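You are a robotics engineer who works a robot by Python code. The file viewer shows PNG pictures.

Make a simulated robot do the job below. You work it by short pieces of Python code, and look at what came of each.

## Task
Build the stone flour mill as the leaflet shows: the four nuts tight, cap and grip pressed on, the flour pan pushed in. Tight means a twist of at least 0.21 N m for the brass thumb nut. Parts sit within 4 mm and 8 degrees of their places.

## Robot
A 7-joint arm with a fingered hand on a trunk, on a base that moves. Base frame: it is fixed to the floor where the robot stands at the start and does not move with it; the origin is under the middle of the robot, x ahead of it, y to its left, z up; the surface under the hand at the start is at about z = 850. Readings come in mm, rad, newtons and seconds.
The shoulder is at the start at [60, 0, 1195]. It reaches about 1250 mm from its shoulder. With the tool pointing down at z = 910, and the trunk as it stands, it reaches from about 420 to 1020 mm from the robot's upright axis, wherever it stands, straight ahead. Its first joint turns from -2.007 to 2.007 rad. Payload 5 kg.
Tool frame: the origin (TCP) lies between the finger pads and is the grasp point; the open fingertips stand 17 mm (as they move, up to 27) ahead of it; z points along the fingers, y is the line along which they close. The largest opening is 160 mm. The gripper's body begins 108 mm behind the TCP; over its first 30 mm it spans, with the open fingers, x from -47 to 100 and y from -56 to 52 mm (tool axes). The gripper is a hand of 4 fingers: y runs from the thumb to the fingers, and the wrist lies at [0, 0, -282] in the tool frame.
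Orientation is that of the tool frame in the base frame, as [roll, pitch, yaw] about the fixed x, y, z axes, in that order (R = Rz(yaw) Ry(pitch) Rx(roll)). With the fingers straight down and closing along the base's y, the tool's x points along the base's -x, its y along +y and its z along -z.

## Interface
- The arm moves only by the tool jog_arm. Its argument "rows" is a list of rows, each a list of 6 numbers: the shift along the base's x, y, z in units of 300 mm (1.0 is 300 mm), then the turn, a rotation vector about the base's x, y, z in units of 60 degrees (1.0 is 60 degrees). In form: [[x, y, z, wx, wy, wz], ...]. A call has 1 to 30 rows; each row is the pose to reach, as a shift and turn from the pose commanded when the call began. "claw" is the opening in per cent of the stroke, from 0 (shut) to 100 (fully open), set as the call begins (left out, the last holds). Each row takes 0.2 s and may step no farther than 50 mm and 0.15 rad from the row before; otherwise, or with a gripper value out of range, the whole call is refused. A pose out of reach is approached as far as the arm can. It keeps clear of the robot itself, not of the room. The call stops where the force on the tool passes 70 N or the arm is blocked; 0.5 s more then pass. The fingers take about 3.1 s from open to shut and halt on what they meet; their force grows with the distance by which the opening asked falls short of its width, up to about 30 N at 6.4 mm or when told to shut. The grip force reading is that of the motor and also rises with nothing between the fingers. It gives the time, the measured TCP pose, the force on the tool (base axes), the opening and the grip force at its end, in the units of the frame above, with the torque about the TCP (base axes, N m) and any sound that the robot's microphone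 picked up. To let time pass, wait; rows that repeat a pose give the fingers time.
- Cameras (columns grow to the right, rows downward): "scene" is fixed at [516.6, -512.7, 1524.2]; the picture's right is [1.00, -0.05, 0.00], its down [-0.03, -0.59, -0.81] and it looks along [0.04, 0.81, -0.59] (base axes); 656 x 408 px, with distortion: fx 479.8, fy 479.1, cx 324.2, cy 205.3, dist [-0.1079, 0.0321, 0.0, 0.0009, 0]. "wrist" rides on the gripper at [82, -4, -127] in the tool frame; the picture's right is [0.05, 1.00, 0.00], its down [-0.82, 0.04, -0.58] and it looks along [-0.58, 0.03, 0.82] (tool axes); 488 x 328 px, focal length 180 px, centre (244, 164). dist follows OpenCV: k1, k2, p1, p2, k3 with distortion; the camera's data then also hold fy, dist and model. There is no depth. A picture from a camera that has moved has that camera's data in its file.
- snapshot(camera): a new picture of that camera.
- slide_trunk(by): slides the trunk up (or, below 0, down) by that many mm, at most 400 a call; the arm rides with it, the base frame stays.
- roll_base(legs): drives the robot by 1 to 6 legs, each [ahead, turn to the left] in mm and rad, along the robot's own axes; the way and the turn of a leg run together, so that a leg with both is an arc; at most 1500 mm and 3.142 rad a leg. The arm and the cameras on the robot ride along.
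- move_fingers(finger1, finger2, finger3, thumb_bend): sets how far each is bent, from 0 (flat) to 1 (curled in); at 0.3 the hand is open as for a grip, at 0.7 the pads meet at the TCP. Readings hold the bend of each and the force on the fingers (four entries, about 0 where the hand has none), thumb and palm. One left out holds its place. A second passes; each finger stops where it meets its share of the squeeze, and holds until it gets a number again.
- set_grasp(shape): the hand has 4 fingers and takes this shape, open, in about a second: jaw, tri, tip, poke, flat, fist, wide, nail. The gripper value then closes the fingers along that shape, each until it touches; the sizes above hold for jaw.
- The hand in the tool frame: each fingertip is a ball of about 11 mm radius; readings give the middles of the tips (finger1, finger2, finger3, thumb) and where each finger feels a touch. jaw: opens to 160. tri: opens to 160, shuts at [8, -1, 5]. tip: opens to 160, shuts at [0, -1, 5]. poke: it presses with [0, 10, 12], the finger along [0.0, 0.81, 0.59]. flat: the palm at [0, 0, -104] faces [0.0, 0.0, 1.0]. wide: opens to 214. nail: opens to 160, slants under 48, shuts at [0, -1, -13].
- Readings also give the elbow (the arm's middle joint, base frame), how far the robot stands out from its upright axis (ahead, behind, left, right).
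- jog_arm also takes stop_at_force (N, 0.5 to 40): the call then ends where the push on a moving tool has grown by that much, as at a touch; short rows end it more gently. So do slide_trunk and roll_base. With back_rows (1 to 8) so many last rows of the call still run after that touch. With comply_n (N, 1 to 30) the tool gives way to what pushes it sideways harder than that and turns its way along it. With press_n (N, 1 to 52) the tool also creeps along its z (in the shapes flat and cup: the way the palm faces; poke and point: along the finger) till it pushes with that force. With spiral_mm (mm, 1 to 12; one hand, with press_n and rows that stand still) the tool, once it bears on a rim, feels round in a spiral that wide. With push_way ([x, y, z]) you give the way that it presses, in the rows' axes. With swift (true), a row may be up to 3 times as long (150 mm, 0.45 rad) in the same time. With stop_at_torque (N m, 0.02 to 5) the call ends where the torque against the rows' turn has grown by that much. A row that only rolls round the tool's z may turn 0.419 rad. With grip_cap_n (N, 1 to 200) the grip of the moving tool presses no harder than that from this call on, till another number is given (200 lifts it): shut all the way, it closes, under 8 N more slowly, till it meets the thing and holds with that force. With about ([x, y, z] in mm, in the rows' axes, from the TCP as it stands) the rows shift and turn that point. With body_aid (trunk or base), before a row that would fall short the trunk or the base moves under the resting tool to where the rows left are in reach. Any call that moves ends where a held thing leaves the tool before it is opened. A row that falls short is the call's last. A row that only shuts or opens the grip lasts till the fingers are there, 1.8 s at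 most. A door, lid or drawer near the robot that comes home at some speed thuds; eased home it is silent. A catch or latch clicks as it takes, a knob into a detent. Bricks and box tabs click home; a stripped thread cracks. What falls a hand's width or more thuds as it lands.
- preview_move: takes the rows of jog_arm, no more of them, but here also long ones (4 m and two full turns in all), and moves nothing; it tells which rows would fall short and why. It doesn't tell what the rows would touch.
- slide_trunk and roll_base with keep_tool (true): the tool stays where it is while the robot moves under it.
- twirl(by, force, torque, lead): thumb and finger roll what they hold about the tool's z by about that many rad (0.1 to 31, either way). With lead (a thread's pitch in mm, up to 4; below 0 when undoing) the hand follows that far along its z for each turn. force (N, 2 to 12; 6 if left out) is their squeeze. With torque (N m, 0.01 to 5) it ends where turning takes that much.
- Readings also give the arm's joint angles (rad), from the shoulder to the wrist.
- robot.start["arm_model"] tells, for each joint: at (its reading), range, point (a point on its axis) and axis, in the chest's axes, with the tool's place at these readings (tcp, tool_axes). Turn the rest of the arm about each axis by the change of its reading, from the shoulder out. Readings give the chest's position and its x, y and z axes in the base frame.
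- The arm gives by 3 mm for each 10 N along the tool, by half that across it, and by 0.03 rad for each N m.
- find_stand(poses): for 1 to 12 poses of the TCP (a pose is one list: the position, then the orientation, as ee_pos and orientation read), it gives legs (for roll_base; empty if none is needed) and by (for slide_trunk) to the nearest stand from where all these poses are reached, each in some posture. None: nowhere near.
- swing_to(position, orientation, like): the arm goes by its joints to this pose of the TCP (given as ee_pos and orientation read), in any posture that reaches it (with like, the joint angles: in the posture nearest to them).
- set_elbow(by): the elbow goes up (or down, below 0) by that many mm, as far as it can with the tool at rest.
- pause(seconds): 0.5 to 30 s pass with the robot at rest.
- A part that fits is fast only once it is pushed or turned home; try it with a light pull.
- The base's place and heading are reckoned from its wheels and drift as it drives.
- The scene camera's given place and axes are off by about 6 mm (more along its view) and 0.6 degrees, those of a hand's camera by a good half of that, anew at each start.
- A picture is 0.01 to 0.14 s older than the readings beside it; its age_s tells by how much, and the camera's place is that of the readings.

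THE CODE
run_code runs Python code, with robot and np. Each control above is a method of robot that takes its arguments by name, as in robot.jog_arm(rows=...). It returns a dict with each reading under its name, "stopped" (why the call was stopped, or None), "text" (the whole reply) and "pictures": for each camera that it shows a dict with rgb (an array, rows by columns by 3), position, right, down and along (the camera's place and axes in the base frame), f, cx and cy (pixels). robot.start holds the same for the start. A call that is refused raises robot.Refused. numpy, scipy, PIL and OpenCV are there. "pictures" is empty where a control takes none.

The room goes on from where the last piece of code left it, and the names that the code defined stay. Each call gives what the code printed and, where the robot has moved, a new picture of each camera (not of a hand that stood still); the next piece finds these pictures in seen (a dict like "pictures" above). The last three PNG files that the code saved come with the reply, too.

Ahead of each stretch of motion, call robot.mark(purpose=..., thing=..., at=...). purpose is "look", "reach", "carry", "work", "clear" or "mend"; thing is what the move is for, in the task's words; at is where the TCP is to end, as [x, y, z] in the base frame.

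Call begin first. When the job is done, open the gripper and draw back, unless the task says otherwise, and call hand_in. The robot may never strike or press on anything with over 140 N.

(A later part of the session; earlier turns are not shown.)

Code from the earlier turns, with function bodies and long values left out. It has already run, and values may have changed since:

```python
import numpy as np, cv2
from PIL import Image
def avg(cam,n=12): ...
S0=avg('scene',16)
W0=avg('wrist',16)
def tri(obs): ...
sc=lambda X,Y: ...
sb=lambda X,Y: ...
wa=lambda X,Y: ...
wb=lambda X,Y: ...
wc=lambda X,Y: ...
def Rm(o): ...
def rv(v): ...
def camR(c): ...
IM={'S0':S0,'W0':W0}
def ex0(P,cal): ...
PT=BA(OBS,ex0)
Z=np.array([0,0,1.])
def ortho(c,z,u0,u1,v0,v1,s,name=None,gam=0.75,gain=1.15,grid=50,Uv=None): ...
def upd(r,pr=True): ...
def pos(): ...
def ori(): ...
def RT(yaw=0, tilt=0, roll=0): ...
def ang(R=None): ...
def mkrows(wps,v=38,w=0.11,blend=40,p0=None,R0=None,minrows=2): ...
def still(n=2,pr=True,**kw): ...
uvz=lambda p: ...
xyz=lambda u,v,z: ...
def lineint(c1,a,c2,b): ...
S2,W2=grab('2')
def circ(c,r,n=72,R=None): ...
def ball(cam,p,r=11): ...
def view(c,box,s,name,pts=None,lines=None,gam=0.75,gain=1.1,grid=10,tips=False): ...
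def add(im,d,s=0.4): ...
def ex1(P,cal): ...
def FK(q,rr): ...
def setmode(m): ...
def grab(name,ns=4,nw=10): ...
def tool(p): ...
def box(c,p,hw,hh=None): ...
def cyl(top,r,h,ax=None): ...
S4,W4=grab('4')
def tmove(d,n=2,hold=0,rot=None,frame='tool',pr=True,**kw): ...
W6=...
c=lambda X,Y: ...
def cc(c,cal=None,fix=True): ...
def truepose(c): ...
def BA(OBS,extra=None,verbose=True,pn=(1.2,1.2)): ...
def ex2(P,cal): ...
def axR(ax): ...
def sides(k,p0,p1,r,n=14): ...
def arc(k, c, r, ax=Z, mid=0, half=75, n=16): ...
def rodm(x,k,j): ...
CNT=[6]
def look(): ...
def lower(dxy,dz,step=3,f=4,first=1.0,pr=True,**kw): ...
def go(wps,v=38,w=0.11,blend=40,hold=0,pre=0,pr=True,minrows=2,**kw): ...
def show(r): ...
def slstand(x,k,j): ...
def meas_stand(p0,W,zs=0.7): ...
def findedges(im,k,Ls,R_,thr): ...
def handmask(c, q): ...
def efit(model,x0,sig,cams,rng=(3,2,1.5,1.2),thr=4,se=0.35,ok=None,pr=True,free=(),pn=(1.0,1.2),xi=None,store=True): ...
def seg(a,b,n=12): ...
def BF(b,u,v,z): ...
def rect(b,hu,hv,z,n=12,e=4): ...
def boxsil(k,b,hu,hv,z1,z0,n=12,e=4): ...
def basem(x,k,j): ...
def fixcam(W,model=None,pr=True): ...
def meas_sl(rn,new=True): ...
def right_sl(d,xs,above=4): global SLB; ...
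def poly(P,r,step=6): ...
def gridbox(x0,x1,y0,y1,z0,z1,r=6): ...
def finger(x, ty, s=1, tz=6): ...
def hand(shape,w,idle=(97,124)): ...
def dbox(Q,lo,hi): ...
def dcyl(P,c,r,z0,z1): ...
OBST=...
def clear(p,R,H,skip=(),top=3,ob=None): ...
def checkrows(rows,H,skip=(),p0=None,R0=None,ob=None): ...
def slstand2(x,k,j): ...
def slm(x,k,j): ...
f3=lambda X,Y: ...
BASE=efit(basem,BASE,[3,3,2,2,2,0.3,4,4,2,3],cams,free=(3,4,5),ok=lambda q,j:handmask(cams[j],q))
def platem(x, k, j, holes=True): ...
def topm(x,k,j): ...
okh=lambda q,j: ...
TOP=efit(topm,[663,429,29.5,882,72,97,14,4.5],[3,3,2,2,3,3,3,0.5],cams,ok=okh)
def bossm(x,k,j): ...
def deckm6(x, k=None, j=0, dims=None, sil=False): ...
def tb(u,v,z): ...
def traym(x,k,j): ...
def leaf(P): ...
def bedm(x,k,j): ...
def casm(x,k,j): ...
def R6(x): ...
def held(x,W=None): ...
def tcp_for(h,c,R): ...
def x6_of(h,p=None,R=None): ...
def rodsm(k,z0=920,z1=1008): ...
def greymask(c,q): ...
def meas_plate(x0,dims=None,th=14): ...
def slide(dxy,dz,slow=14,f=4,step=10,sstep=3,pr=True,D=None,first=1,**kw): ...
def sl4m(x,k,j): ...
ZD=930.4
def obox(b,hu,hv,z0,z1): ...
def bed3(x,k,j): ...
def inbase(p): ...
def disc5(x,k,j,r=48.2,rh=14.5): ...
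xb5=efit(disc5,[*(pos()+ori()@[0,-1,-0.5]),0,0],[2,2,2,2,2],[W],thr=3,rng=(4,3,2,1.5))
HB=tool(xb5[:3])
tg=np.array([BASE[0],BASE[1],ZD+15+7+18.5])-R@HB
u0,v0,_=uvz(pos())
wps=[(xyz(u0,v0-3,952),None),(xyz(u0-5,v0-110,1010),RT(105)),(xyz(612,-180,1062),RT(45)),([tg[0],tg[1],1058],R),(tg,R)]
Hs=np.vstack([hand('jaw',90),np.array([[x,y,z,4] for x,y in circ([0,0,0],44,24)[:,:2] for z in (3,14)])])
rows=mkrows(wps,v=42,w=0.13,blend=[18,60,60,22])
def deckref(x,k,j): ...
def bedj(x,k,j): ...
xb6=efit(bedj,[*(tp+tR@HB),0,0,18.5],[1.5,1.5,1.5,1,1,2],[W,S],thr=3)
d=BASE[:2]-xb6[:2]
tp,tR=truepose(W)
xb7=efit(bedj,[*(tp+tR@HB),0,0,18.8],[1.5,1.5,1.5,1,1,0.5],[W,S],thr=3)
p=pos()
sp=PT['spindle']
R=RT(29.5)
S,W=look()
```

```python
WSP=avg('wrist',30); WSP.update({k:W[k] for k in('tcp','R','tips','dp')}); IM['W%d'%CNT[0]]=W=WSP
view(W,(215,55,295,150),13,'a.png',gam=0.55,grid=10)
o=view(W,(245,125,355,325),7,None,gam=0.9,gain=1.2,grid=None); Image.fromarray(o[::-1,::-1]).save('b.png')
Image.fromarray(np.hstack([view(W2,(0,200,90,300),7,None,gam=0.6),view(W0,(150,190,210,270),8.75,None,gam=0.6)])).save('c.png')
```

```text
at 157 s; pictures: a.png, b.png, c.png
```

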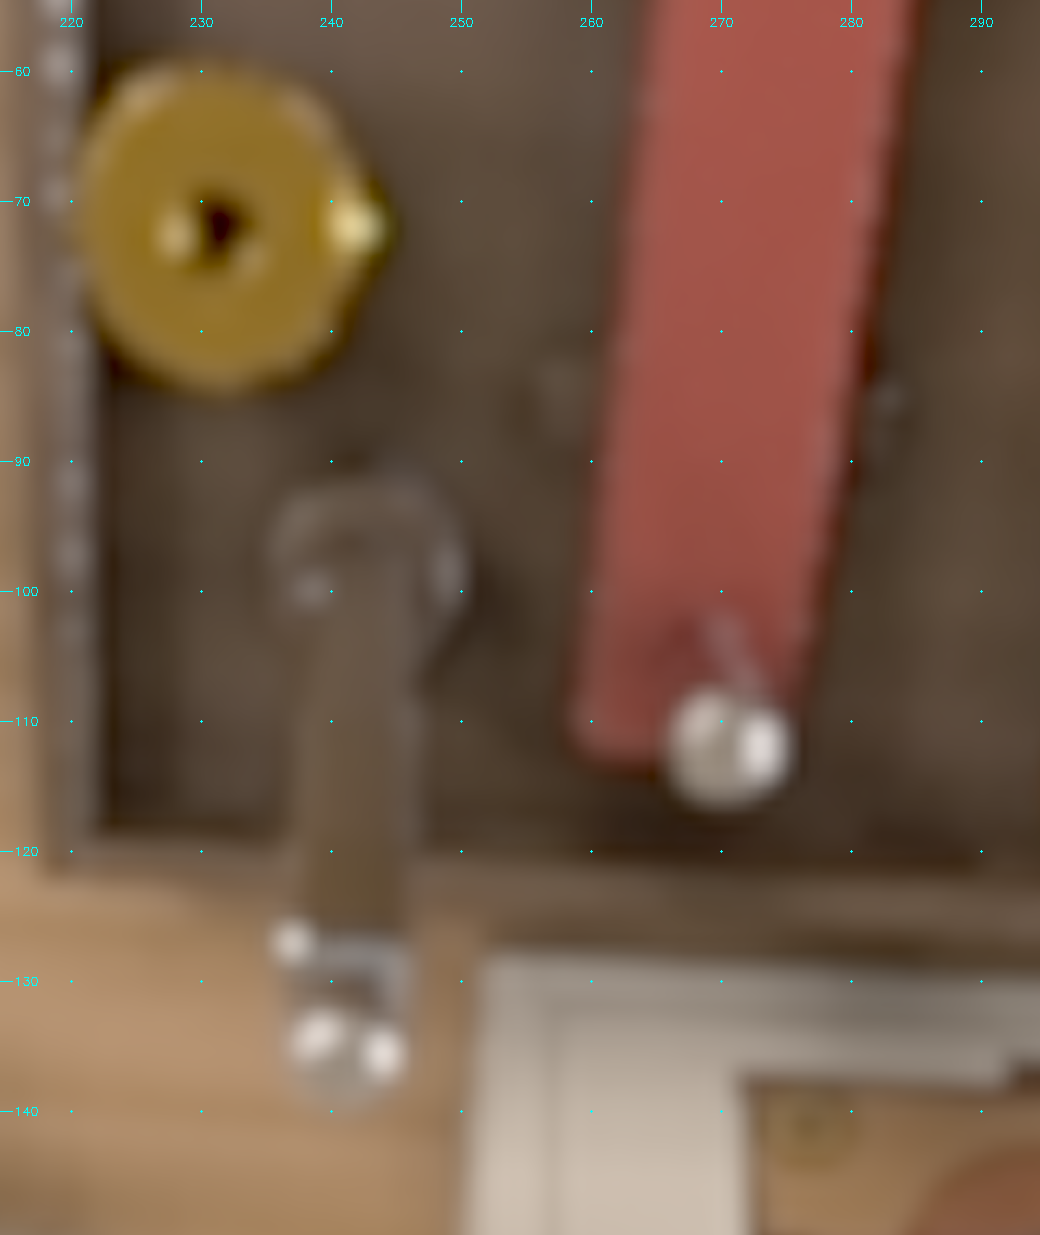

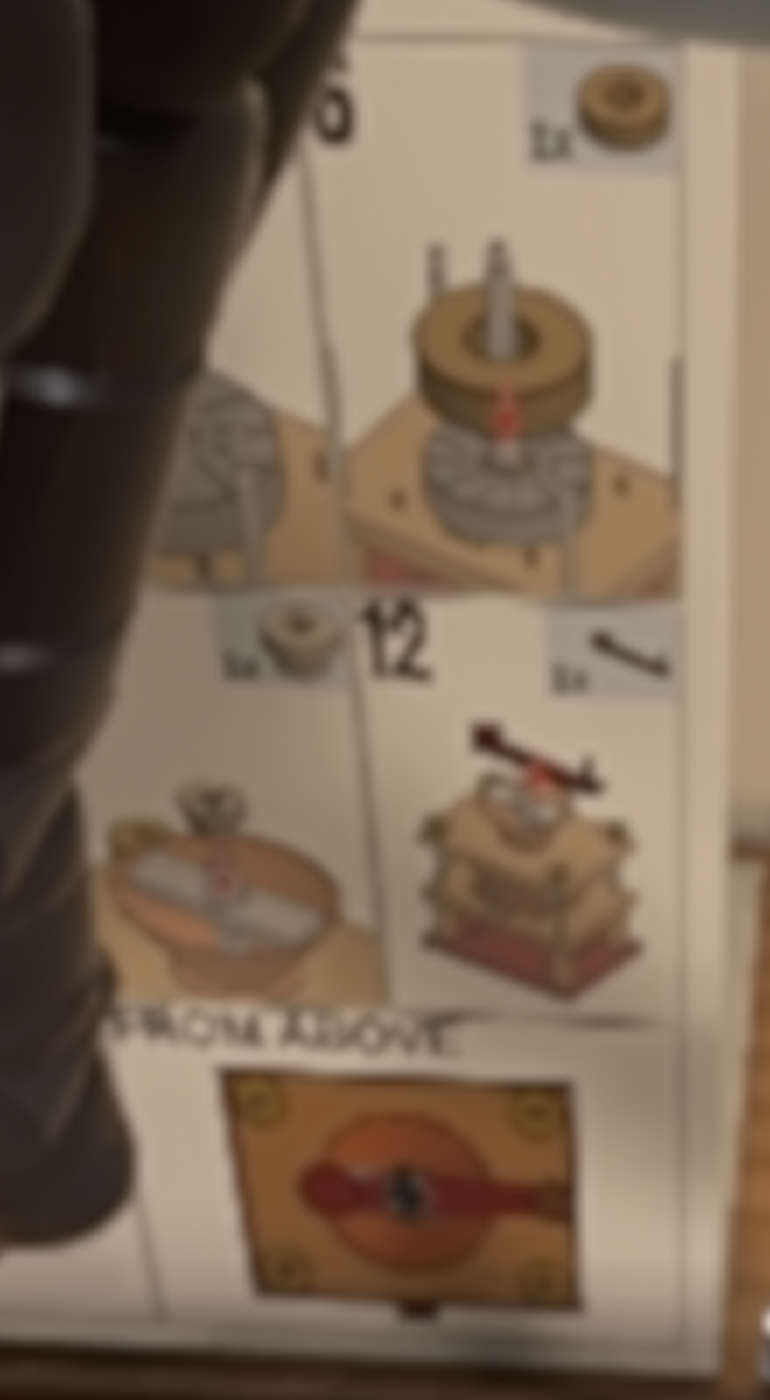

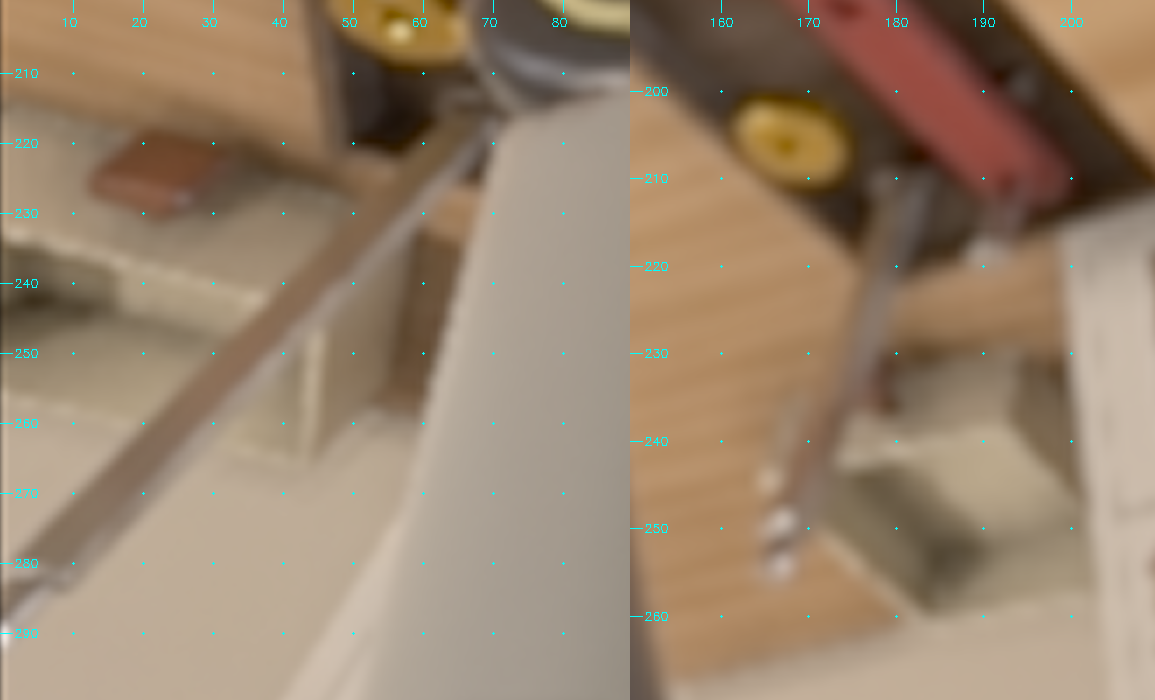

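```python
def sqsides(k,p0,p1,a,yaw,n=14):
    p0=np.array(p0,float);p1=np.array(p1,float); t=np.radians(yaw); e1=np.array([np.cos(t),np.sin(t),0]);e2=np.array([-np.sin(t),np.cos(t),0])
    C=[a*(i*e1+j*e2) for i in(1,-1) for j in (1,-1)]
    d=(p0+p1)/2-k['position']; lat=np.cross(d,p1-p0); lat/=np.linalg.norm(lat)
    s=[(c@lat)/np.linalg.norm(d+c) for c in C]
    return [seg(p0+C[i],p1+C[i],n) for i in (int(np.argmin(s)),int(np.argmax(s)))]
def sq(c,a,yaw): 
    return np.array([BF([c[0],c[1],yaw],i*a,j*a,c[2]) for i,j in((1,1),(1,-1),(-1,-1),(-1,1),(1,1))])
def spm(x,k,j): return sqsides(k,[x[0]+x[4]*-0.5,x[1]+x[5]*-0.5,890],[x[0]+x[4]*0.45,x[1]+x[5]*0.45,982],x[2],x[3],24)
SP=efit(spm,[795.5,294,5.3,29.5,0,0],[3,3,1,3,1,1],[S0,W,W2,W0],thr=2.5,rng=(2,1.5,1.2))
p,e=tri([(cc(W),(241,136)),(cc(S0),(440.7,178.3)),(cc(W0),(166.3,253.8))]); print('pin top',p,e); PT['spintop']=p
print('shoulder',tri([(cc(W),(241.3,131.3)),(cc(W2),(6.5,282))]),'socket',tri([(cc(W),(242.5,98.5)),(cc(S0),(433,226.5))]))
L=lambda k:spm(SP,k,0)+[sq([SP[0],SP[1],z],SP[2],SP[3]) for z in (876,986)]+cyl(p,4,p[2]-986)
Image.fromarray(np.hstack([view(W,(222,80,262,150),12,None,None,L(cc(W)),gam=0.55),view(S0,(415,170,455,240),12,None,None,L(cc(S0)),gam=0.55)])).save('a.png'); view(W2,(0,200,90,300),9,'b.png',None,L(cc(W2)),gam=0.6);
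```

```text
fit [795.49 292.99   4.77  27.92  -0.3   -0.14] sd [0.2  0.13 0.07 1.48 0.56 0.41] n 154 mad 0.21 []
pin top [795.41 293.18 996.7 ] [[1.2, -0.9], [0.3, 0.5], [-0.1, 0.7]]
shoulder (array([796.99, 293.5 , 985.61]), [[0.5, 0.3], [-0.4, -0.2]]) socket (array([794.52, 292.09, 873.89]), [[0.2, -0.3], [0.2, -0.0]])
at 157 s; pictures: a.png, b.png
```

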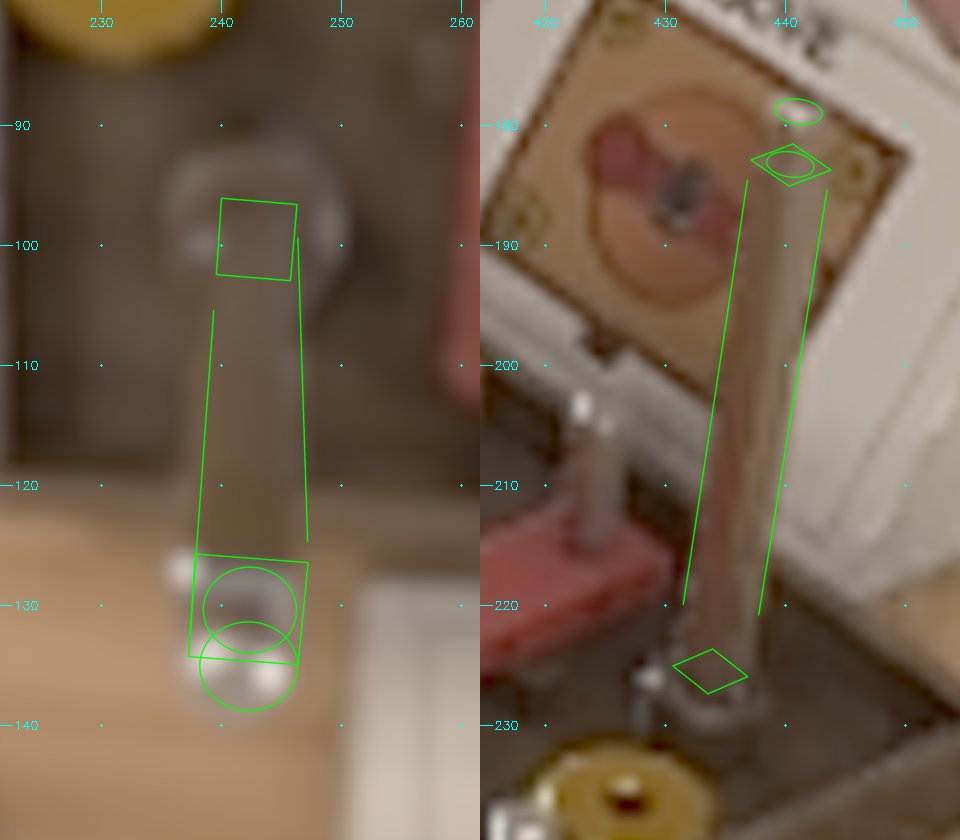

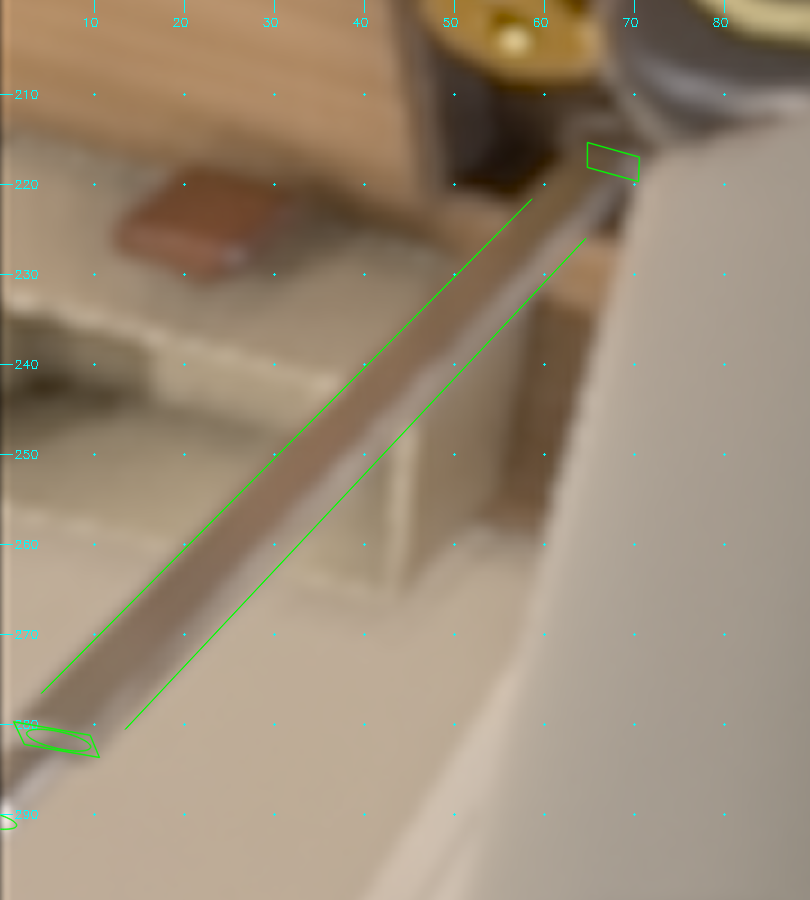

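```python
R=RT(29.5); sp=np.array([796.0,291.9,952]); tg=sp-R@[0,-1.2,5]
r=go([(tg+Z*40,R),(tg,R)],v=9,claw=19,hold=1)
S,W=look(); print(r['fingertips'])
def spm2(x,k,j): return sqsides(k,[x[0],x[1],885],[x[0],x[1],935],4.8,29.5,14)+sqsides(k,[x[0],x[1],968],[x[0],x[1],984],4.8,29.5,6)
def crankref(x,k,j): return topm(TOP,k,0)
fixcam(W,crankref); tp,tR=truepose(W)
xs=efit(spm2,SP[:2],[1.5,1.5],[W,S0],thr=2.5,rng=(2,1.5,1.2)); print(tR.T@(np.r_[xs,952]-tp))
view(W,(180,90,300,220),8,'a.png',None,spm2(xs,cc(W),0)+[sq([*xs,z],4.8,29.5) for z in (876,952,986)]+cyl([*xs,997],4,11),gam=0.55,tips=True);view(S,box(S,pos(),45,50),10,'b.png',None,None,gam=0.6,tips=True);
```

```text
t=159.8 pos [795.9 293.8 953.8] ypr [29.43, -0.17, 0.26] F [0.3, -0.2, 0.2] T [0.03, 0.0, -0.01] w 32.0 gf 0.1 ff [0.1, 0.0, 0.1, 0.1, 0.1, 0.0] | stop: None
[[29.8, 121.1, -10.8], [0.3, 21.8, 6.1], [-31.2, 123.5, -13.0], [-0.3, -30.7, 3.4]]
fit [0.] sd [1.] n 61 mad 0.23 [[-1.29, -0.94, 1.15]]
fit [795.28 292.45] sd [0.3  0.27] n 64 mad 0.18 []
[-0.38 -0.7   2.94]
at 160 s; pictures: scene, wrist, a.png, b.png
```

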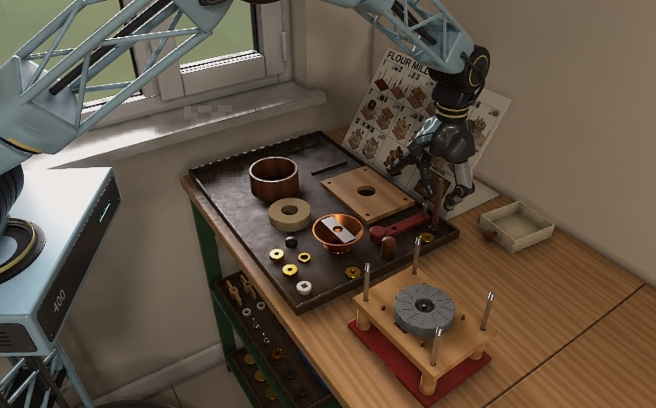

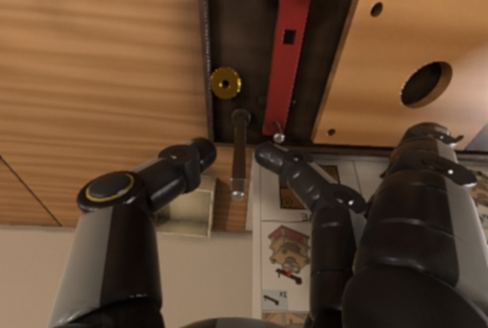

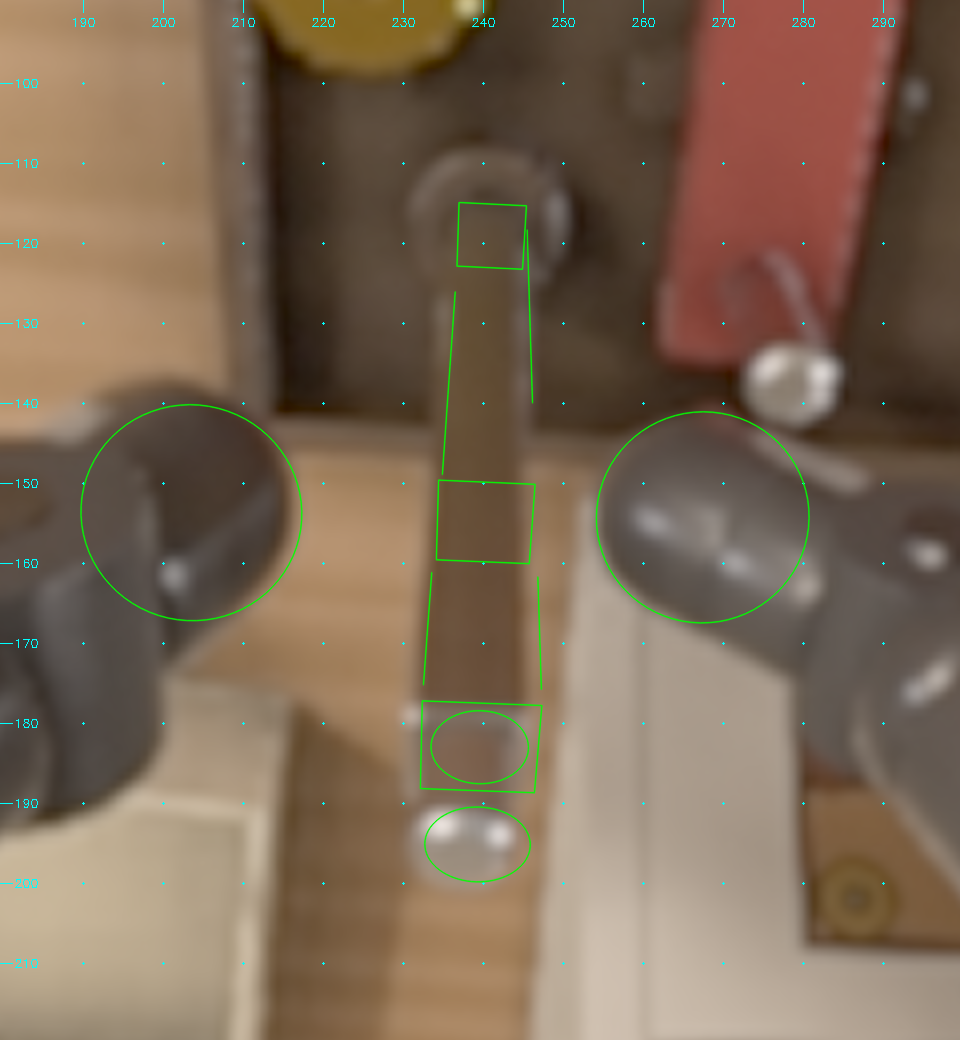

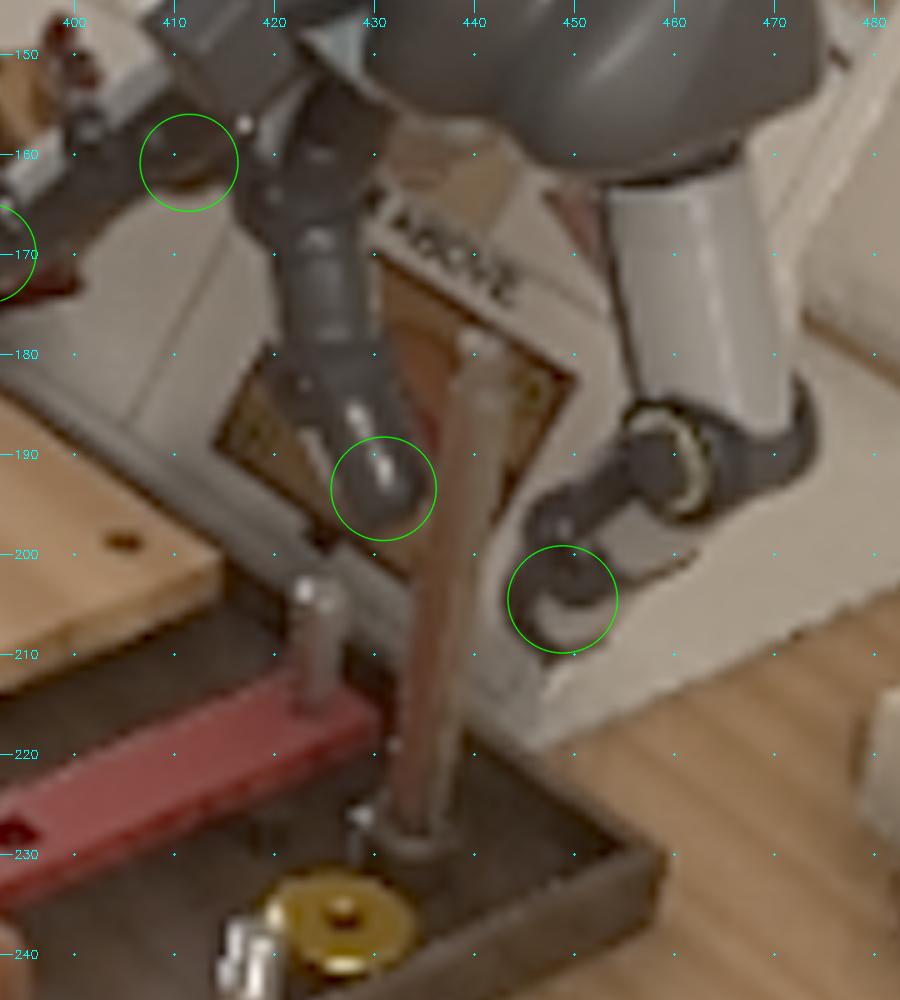

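```python
r=still(8,claw=0,grip_cap_n=18); print(r['fingertips'])
assert r['finger forces'][1]>6
robot.mark(purpose='carry',thing='steel spindle',at=[698,-1,1024])
r=tmove(Z*36,n=6,frame='base',stop_at_force=8)
S,W=look()
view(W,(190,90,290,220),8,'a.png',None,None,gam=0.55,tips=True);view(S,(410,150,470,240),12,'b.png',None,None,gam=0.55);
```

```text
t=162.7 pos [795.9 293.9 953.5] ypr [29.43, -0.29, 0.38] F [0.01, 0.13, 0.02] T [0.0, -0.02, 0.0] w 7.5 gf 17.8 ff [0.0, 15.2, 0.0, 0.0, 14.8, 0.1] | stop: None
    {'touch': [None, [0.6, 3.5, 6.7], None, [0.5, -6.0, 3.7]]}
[[30.7, 98.1, 2.3], [0.3, 11.5, 5.5], [-30.1, 102.3, 2.2], [0.1, -16.1, 2.5]]
t=164.6 pos [794.4 292.2 993.1] ypr [29.43, -0.29, 0.26] F [-0.2, -0.3, -1.4] T [0.01, 0.01, -0.01] w 7.5 gf 18.1 ff [0.0, 15.1, 0.1, 0.1, 15.0, 0.1] | stop: None
    {'touch': [None, [0.1, 3.8, 5.2], None, [0.3, -5.5, 4.1]]}
at 165 s; pictures: scene, wrist, a.png, b.png
```

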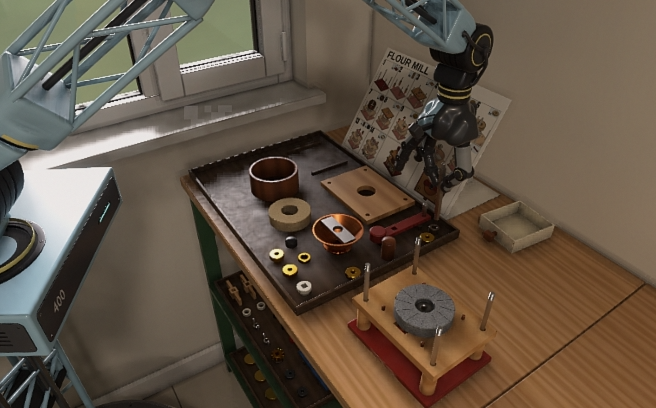

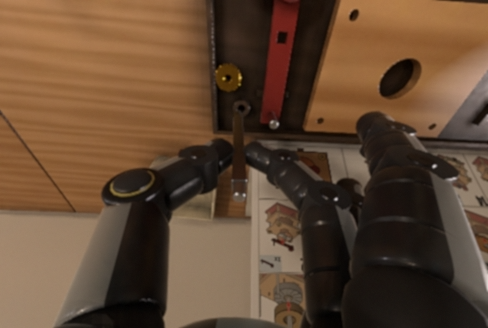

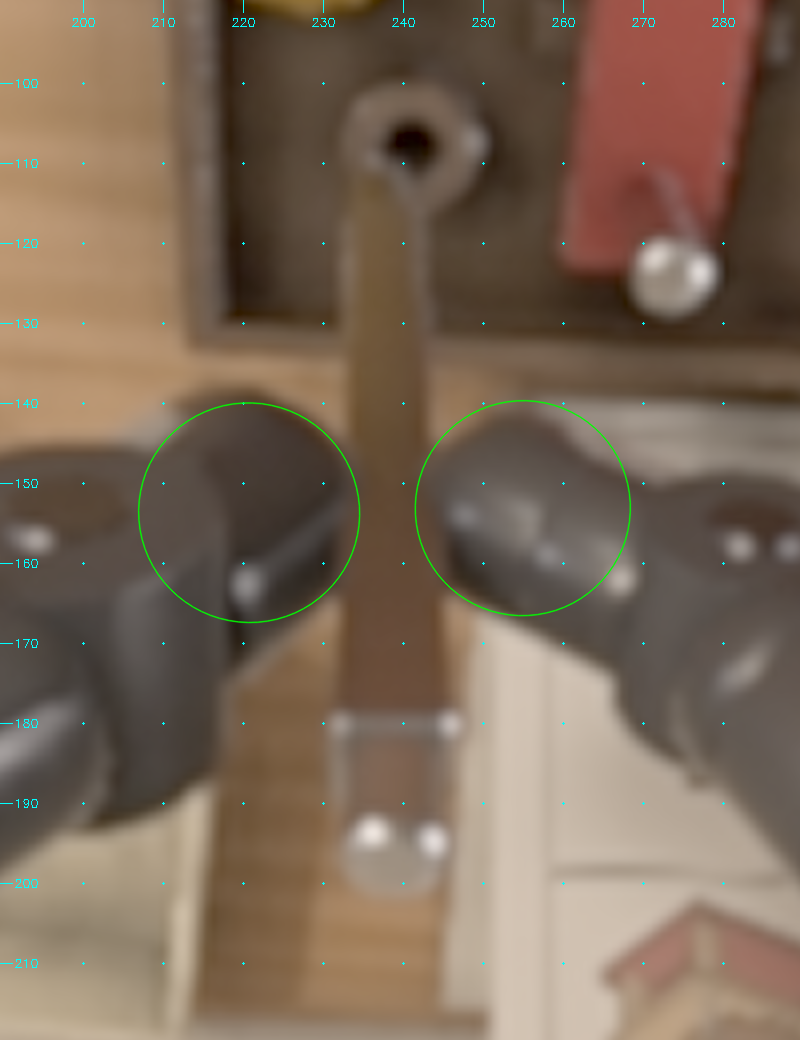

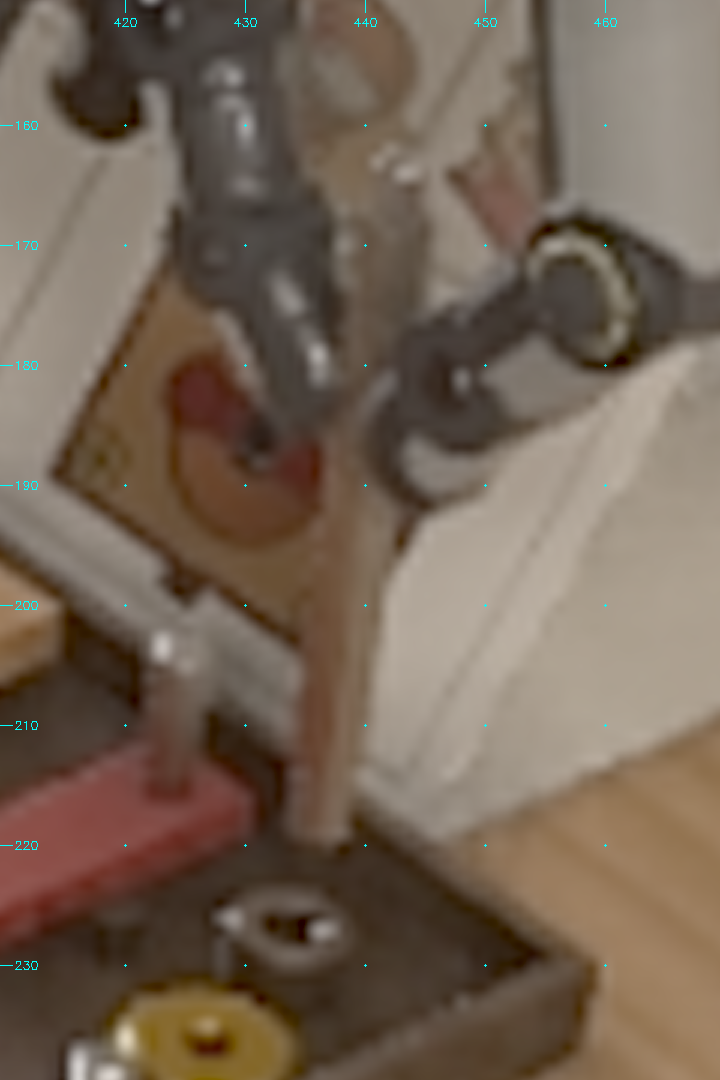

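```python
SPL=137.5
def spin(x,k,j,yaw=29.5,parts=None):
    ax=np.array([x[3],x[4],100.]);ax/=np.linalg.norm(ax); b=np.array(x[:3]); P=lambda h:b+ax*h
    if 'dist' not in k:
        return sqsides(k,P(25),P(58),4.85,yaw,10)+sqsides(k,P(106),P(124),4.85,yaw,8)+[arc(k,P(SPL),4,ax,180,100,10)]
    return sqsides(k,P(22),P(62),4.85,yaw,14)+sides(k,P(1),P(12),4.8,5)+[arc(k,b,4.8,ax,0,60,6)]
fixcam(W,crankref); tp,tR=truepose(W)
xs=efit(spin,[795.5,289.5,899,-1,2],[2,2,2,2,2],[W,S],thr=2.5,rng=(2.5,2,1.5,1.2))
def axs(x): a=np.array([x[3],x[4],100.]); return a/np.linalg.norm(a)
HS=(tR.T@(xs[:3]-tp),tR.T@axs(xs)); print(HS)
Lx=lambda k:spin(xs,k,0)+[circ(xs[:3],4.8),circ(xs[:3]+axs(xs)*SPL,4)]
Image.fromarray(np.hstack([view(W,(210,95,270,215),9,None,None,Lx(cc(W)),gam=0.55),view(S,(415,150,465,240),12,None,None,Lx(cc(S)),gam=0.55)])).save('a.png')
```

```text
fit [0.] sd [1.] n 67 mad 0.22 [[-0.58, -0.28, -0.97]]
fit [796.06 288.64 898.54  -1.16   1.84] sd [0.38 0.43 0.61 0.53 0.4 ] n 76 mad 0.22 []
(array([ 0.1 , -4.39, 93.57]), array([-0.  ,  0.03, -1.  ]))
at 165 s; pictures: a.png
```

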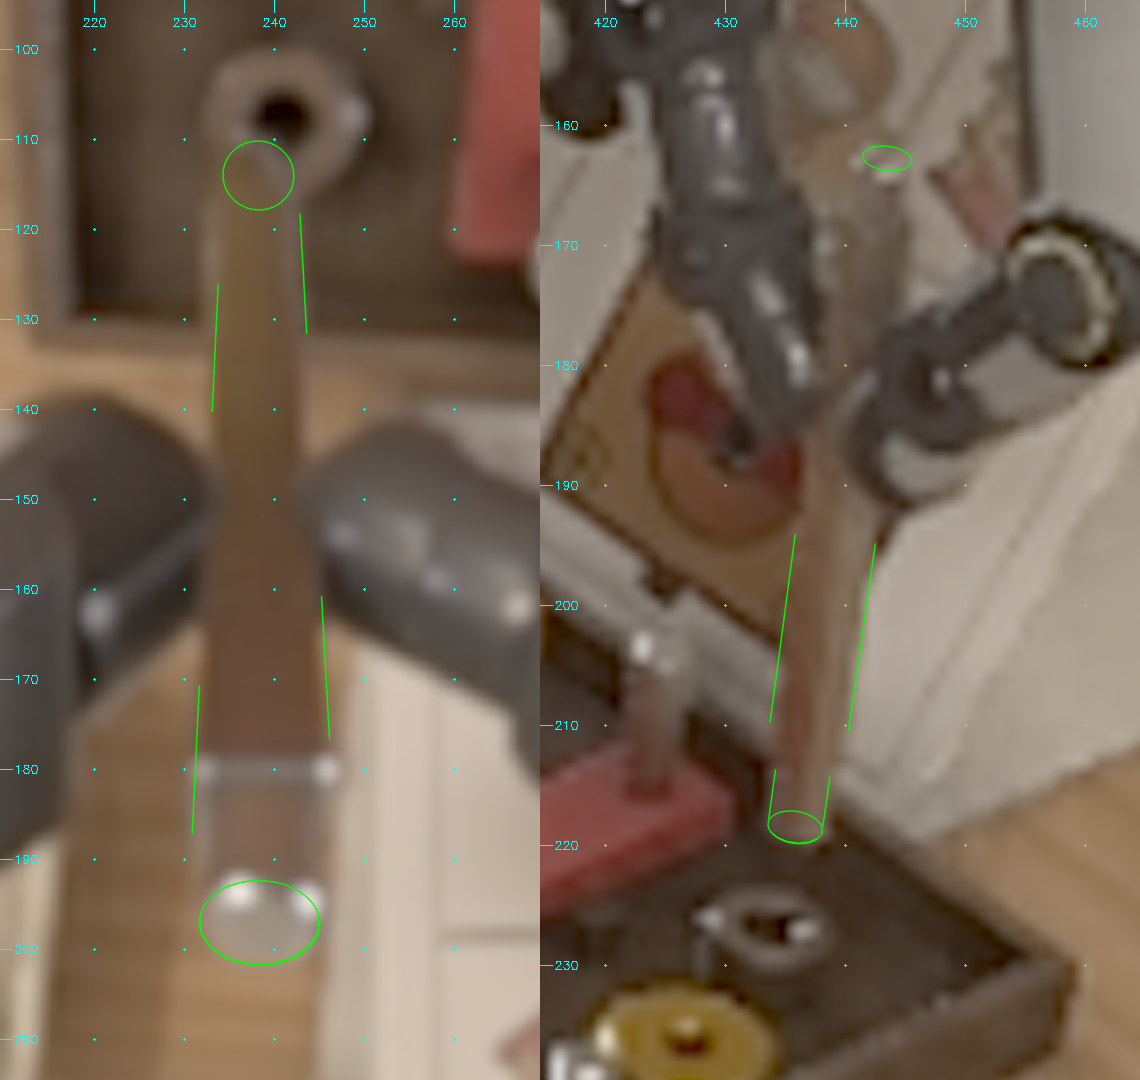

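```python
def upright(R,a):
    w=R@a; c=np.cross(w,Z); return rv(c/np.linalg.norm(c)*np.arcsin(np.linalg.norm(c)))@R
R=upright(RT(BASE[2]),HS[1]); tg=np.array([BASE[0],BASE[1],957])-R@HS[0]; print(tg,ang(R))
p=pos(); wps=[([p[0]-3,p[1]-25,1125],None),([tg[0]+3,tg[1]+10,1128],R),(tg,R)]
r=go(wps,v=36,blend=[60,30],hold=1)
S,W=look()
def stoneref(x,k,j): return deckm6([*BASE[:2],ZD,BASE[2],0,0],k)[:4]+rodsm(k,935,990)
fixcam(W,stoneref); tp,tR=truepose(W)
def spinB(x,k,j): return spin(x,k,j,BASE[2])
a=tR@HS[1]; xs=efit(spinB,[*(tp+tR@HS[0]),100*a[0],100*a[1]],[1.5,1.5,1,1,1],[W,S],thr=2.5,rng=(2.5,2,1.5,1.2)); print(tR.T@(xs[:3]-tp),'to go',BASE[:2]-xs[:2])
Lx=lambda k:spinB(xs,k,0)+[circ(xs[:3],4.8),circ(xs[:3]+axs(xs)*SPL,4),circ([*BASE[:2],945.5],5),circ([*BASE[:2],950.4],14.5)]
Image.fromarray(np.hstack([view(W,(210,90,270,210),9,None,None,Lx(cc(W)),gam=0.7),view(S,(400,235,455,325),12,None,None,Lx(cc(S)),gam=0.7)])).save('a.png')
```

```text
[ 697.25    0.78 1050.65] [31.78 -0.21  1.51]
t=168.0 pos [ 698.5    1.4 1047.9] ypr [31.72, 0.17, 1.41] F [-0.1, -0.3, -1.5] T [0.0, 0.01, -0.01] w 7.3 gf 18.0 ff [0.0, 15.0, 0.0, 0.0, 15.1, 0.0] | stop: None
    {'touch': [None, [1.0, 4.2, 5.5], None, [0.5, -5.5, 4.7]]}
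fit [0.] sd [1.] n 114 mad 0.2 [[-0.36, 1.89, -0.14]]
fit [699.67   0.26 953.12  -0.25   1.54] sd [0.27 0.34 0.49 0.4  0.33] n 86 mad 0.19 []
[ 0.04 -5.77 94.53] to go [-1.2  -0.98]
at 168 s; pictures: scene, wrist, a.png
```

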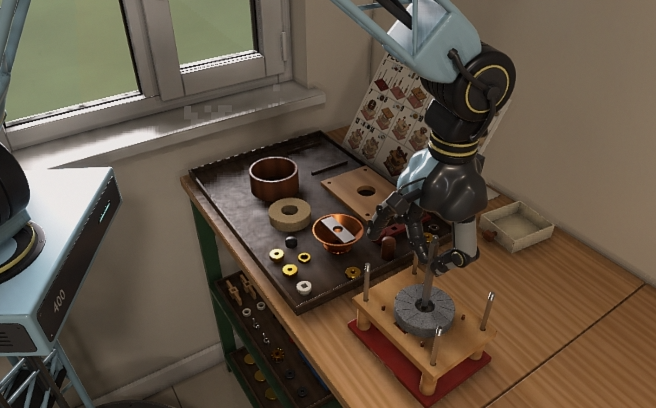

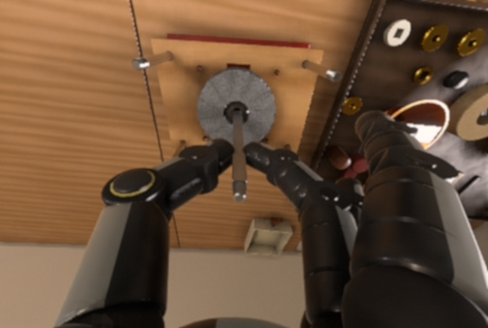

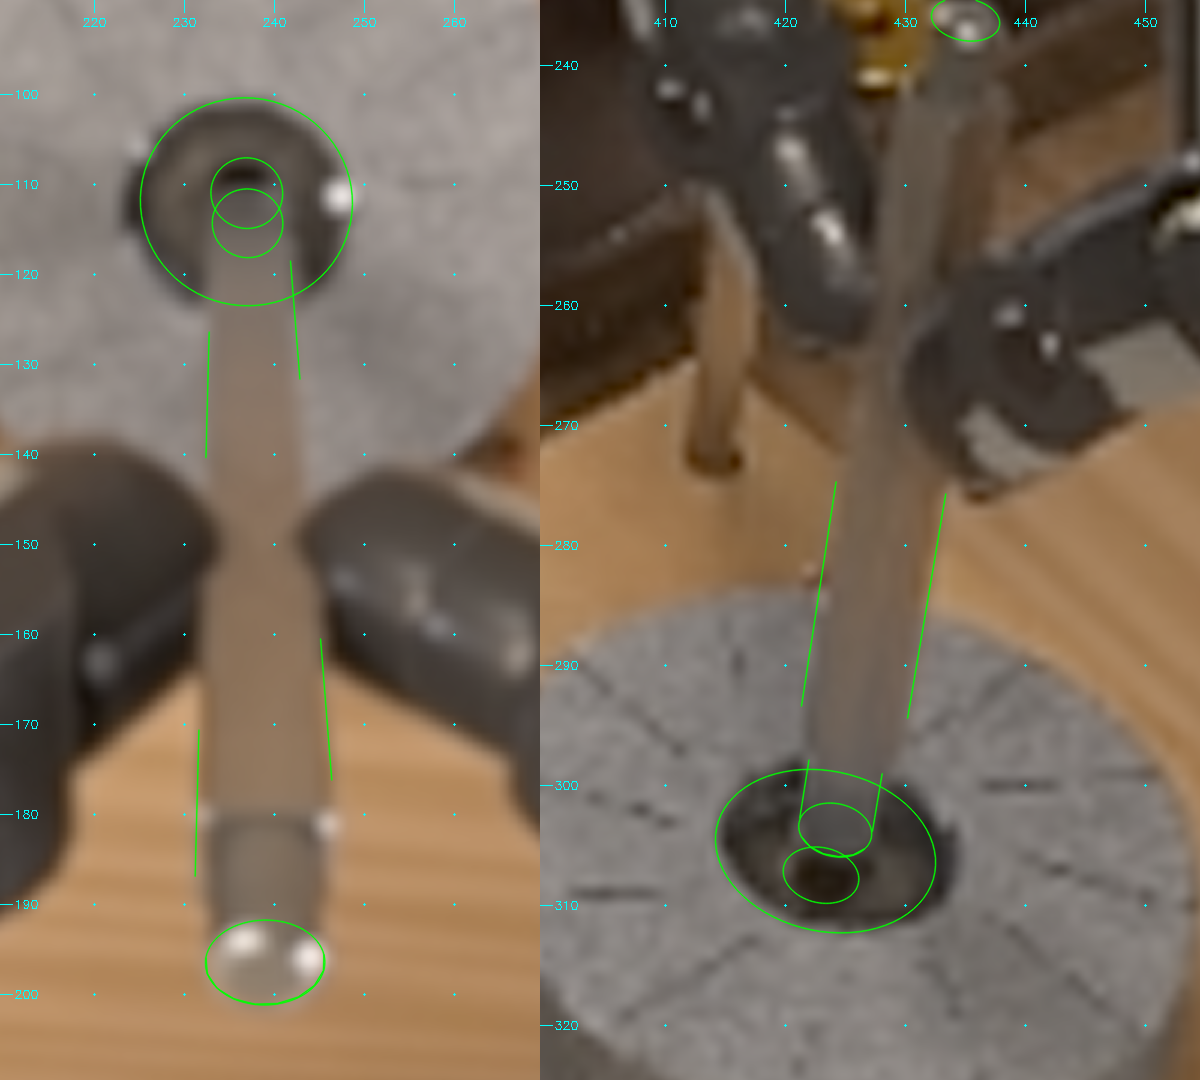

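```python
CEN=np.array([698.85,-1.3])
HS=(tR.T@(xs[:3]-tp),tR.T@axs(xs)); D=upright(tR,HS[1])@tR.T; off=xs[:3]-tp
d=np.r_[CEN-xs[:2],0]+off-D@off
r=slide(d[:2],30,slow=16,sstep=2,step=3,first=2,D=D,f=3)
S,W=look(); fixcam(W,stoneref); tp,tR=truepose(W)
a=tR@HS[1]; xs=efit(spinB,[*(tp+tR@HS[0]),100*a[0],100*a[1]],[1.5,1.5,1,1,1],[W,S],thr=2.5,rng=(2.5,2,1.5,1.2)); print(tR.T@(xs[:3]-tp),'to go',CEN-xs[:2])
Image.fromarray(np.hstack([view(W,(210,90,270,210),9,None,None,Lx(cc(W))[-3:],gam=0.7),view(S,(400,235,455,325),12,None,None,None,gam=0.7)])).save('a.png')
```

```text
t=170.9 pos [ 697.     0.5 1026.3] ypr [31.78, -0.4, 2.15] F [-0.6, -0.3, 0.4] T [-0.02, -0.03, -0.02] w 7.6 gf 18.5 ff [0.0, 15.7, 0.0, 0.1, 15.8, 0.0] | stop: stopped in row 12: the force on the tool changed by as much as was asked; the commanded pose now lies on the row's line, as far along as the tool got
    {'touch': [None, [-0.7, 4.4, 5.1], None, [-0.3, -5.6, 3.8]]}
fit [0.] sd [1.] n 93 mad 0.19 [[-0.67, -0.95, -0.05]]
fit [699.13  -0.64 931.33  -1.43  -0.72] sd [0.3  0.39 0.54 0.44 0.37] n 81 mad 0.23 []
[-1.59 -5.2  94.81] to go [-0.28 -0.66]
at 171 s; pictures: scene, wrist, a.png
```

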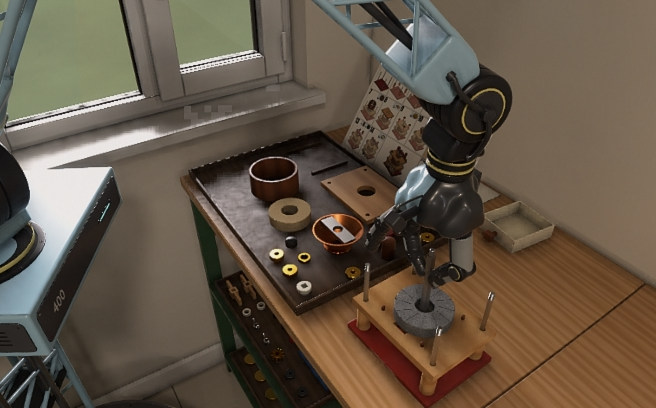

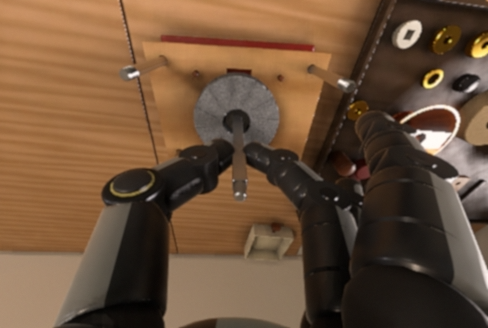

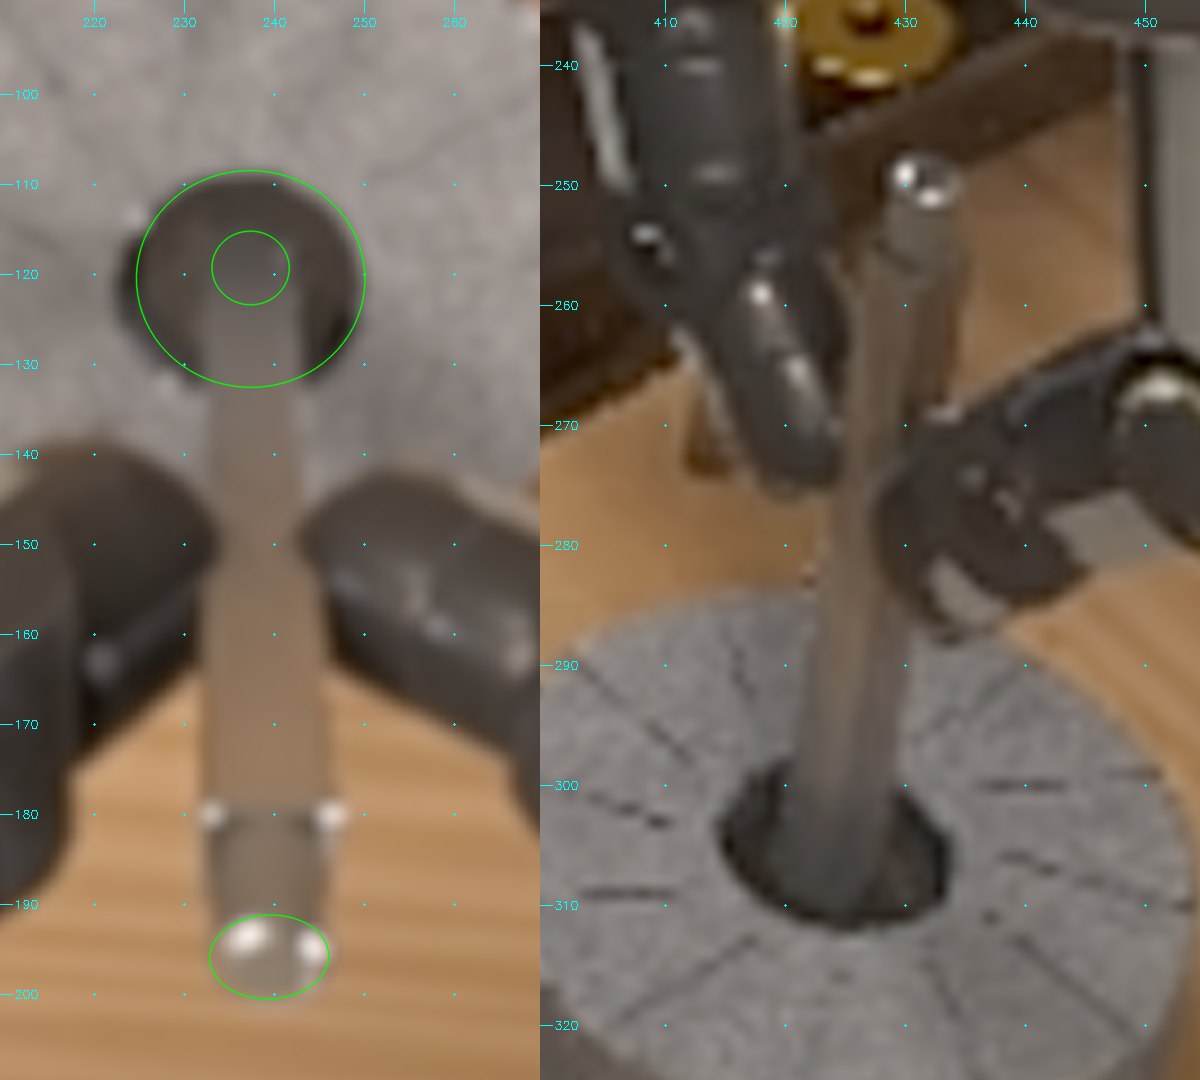

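```python
def flat(x,k,j): return [arc(k,x[:3],x[3],Z,180,95,20),arc(k,x[:3],x[3],Z,0,70,14),arc(k,x[:3],x[4],Z,0,175,20)]
cams=[W0,W2,W4,W6,S0]
okc=lambda q,j:np.ones(len(q),bool)
FP={}
for n,r0,rh in (('ring',12,7),('nutA',15,4),('nutB',15,4),('white',15,5)):
    FP[n]=efit(flat,[*PT[n],r0,rh],[2,2,2,2,2],cams,rng=(2,1.5,1.2)); print(n,uvz(FP[n][:3]))
ZF=860.3
def Lp(n): x=FP[n]; return cyl(x[:3],x[3],x[2]-ZF)+[circ(x[:3],x[4])]
LL=sum([Lp(n) for n in FP],[])
view(W4,(30,25,180,145),8,'a.png',None,LL,gam=0.6); view(S0,(260,228,370,302),12,'b.png',None,LL,gam=0.6); view(W2,(30,0,200,140),7,'c.png',None,LL,gam=0.6);
```

```text
fit [510.82 219.81 867.59  13.39   6.73] sd [0.12 0.09 0.16 0.08 0.1 ] n 244 mad 0.26 []
ring [552.83 -60.22 867.59]
fit [455.   225.48 874.46  15.5    3.68] sd [0.1  0.08 0.16 0.07 0.09] n 244 mad 0.28 []
nutA [507.04 -27.8  874.46]
fit [482.13 177.56 874.69  15.26   3.88] sd [0.1  0.08 0.13 0.07 0.08] n 249 mad 0.27 []
nutB [507.06 -82.87 874.69]
fit [509.12 130.34 875.98  14.37   5.26] sd [0.1  0.1  0.15 0.08 0.11] n 210 mad 0.24 []
white [ 507.3  -137.26  875.98]
at 171 s; pictures: a.png, b.png, c.png
```

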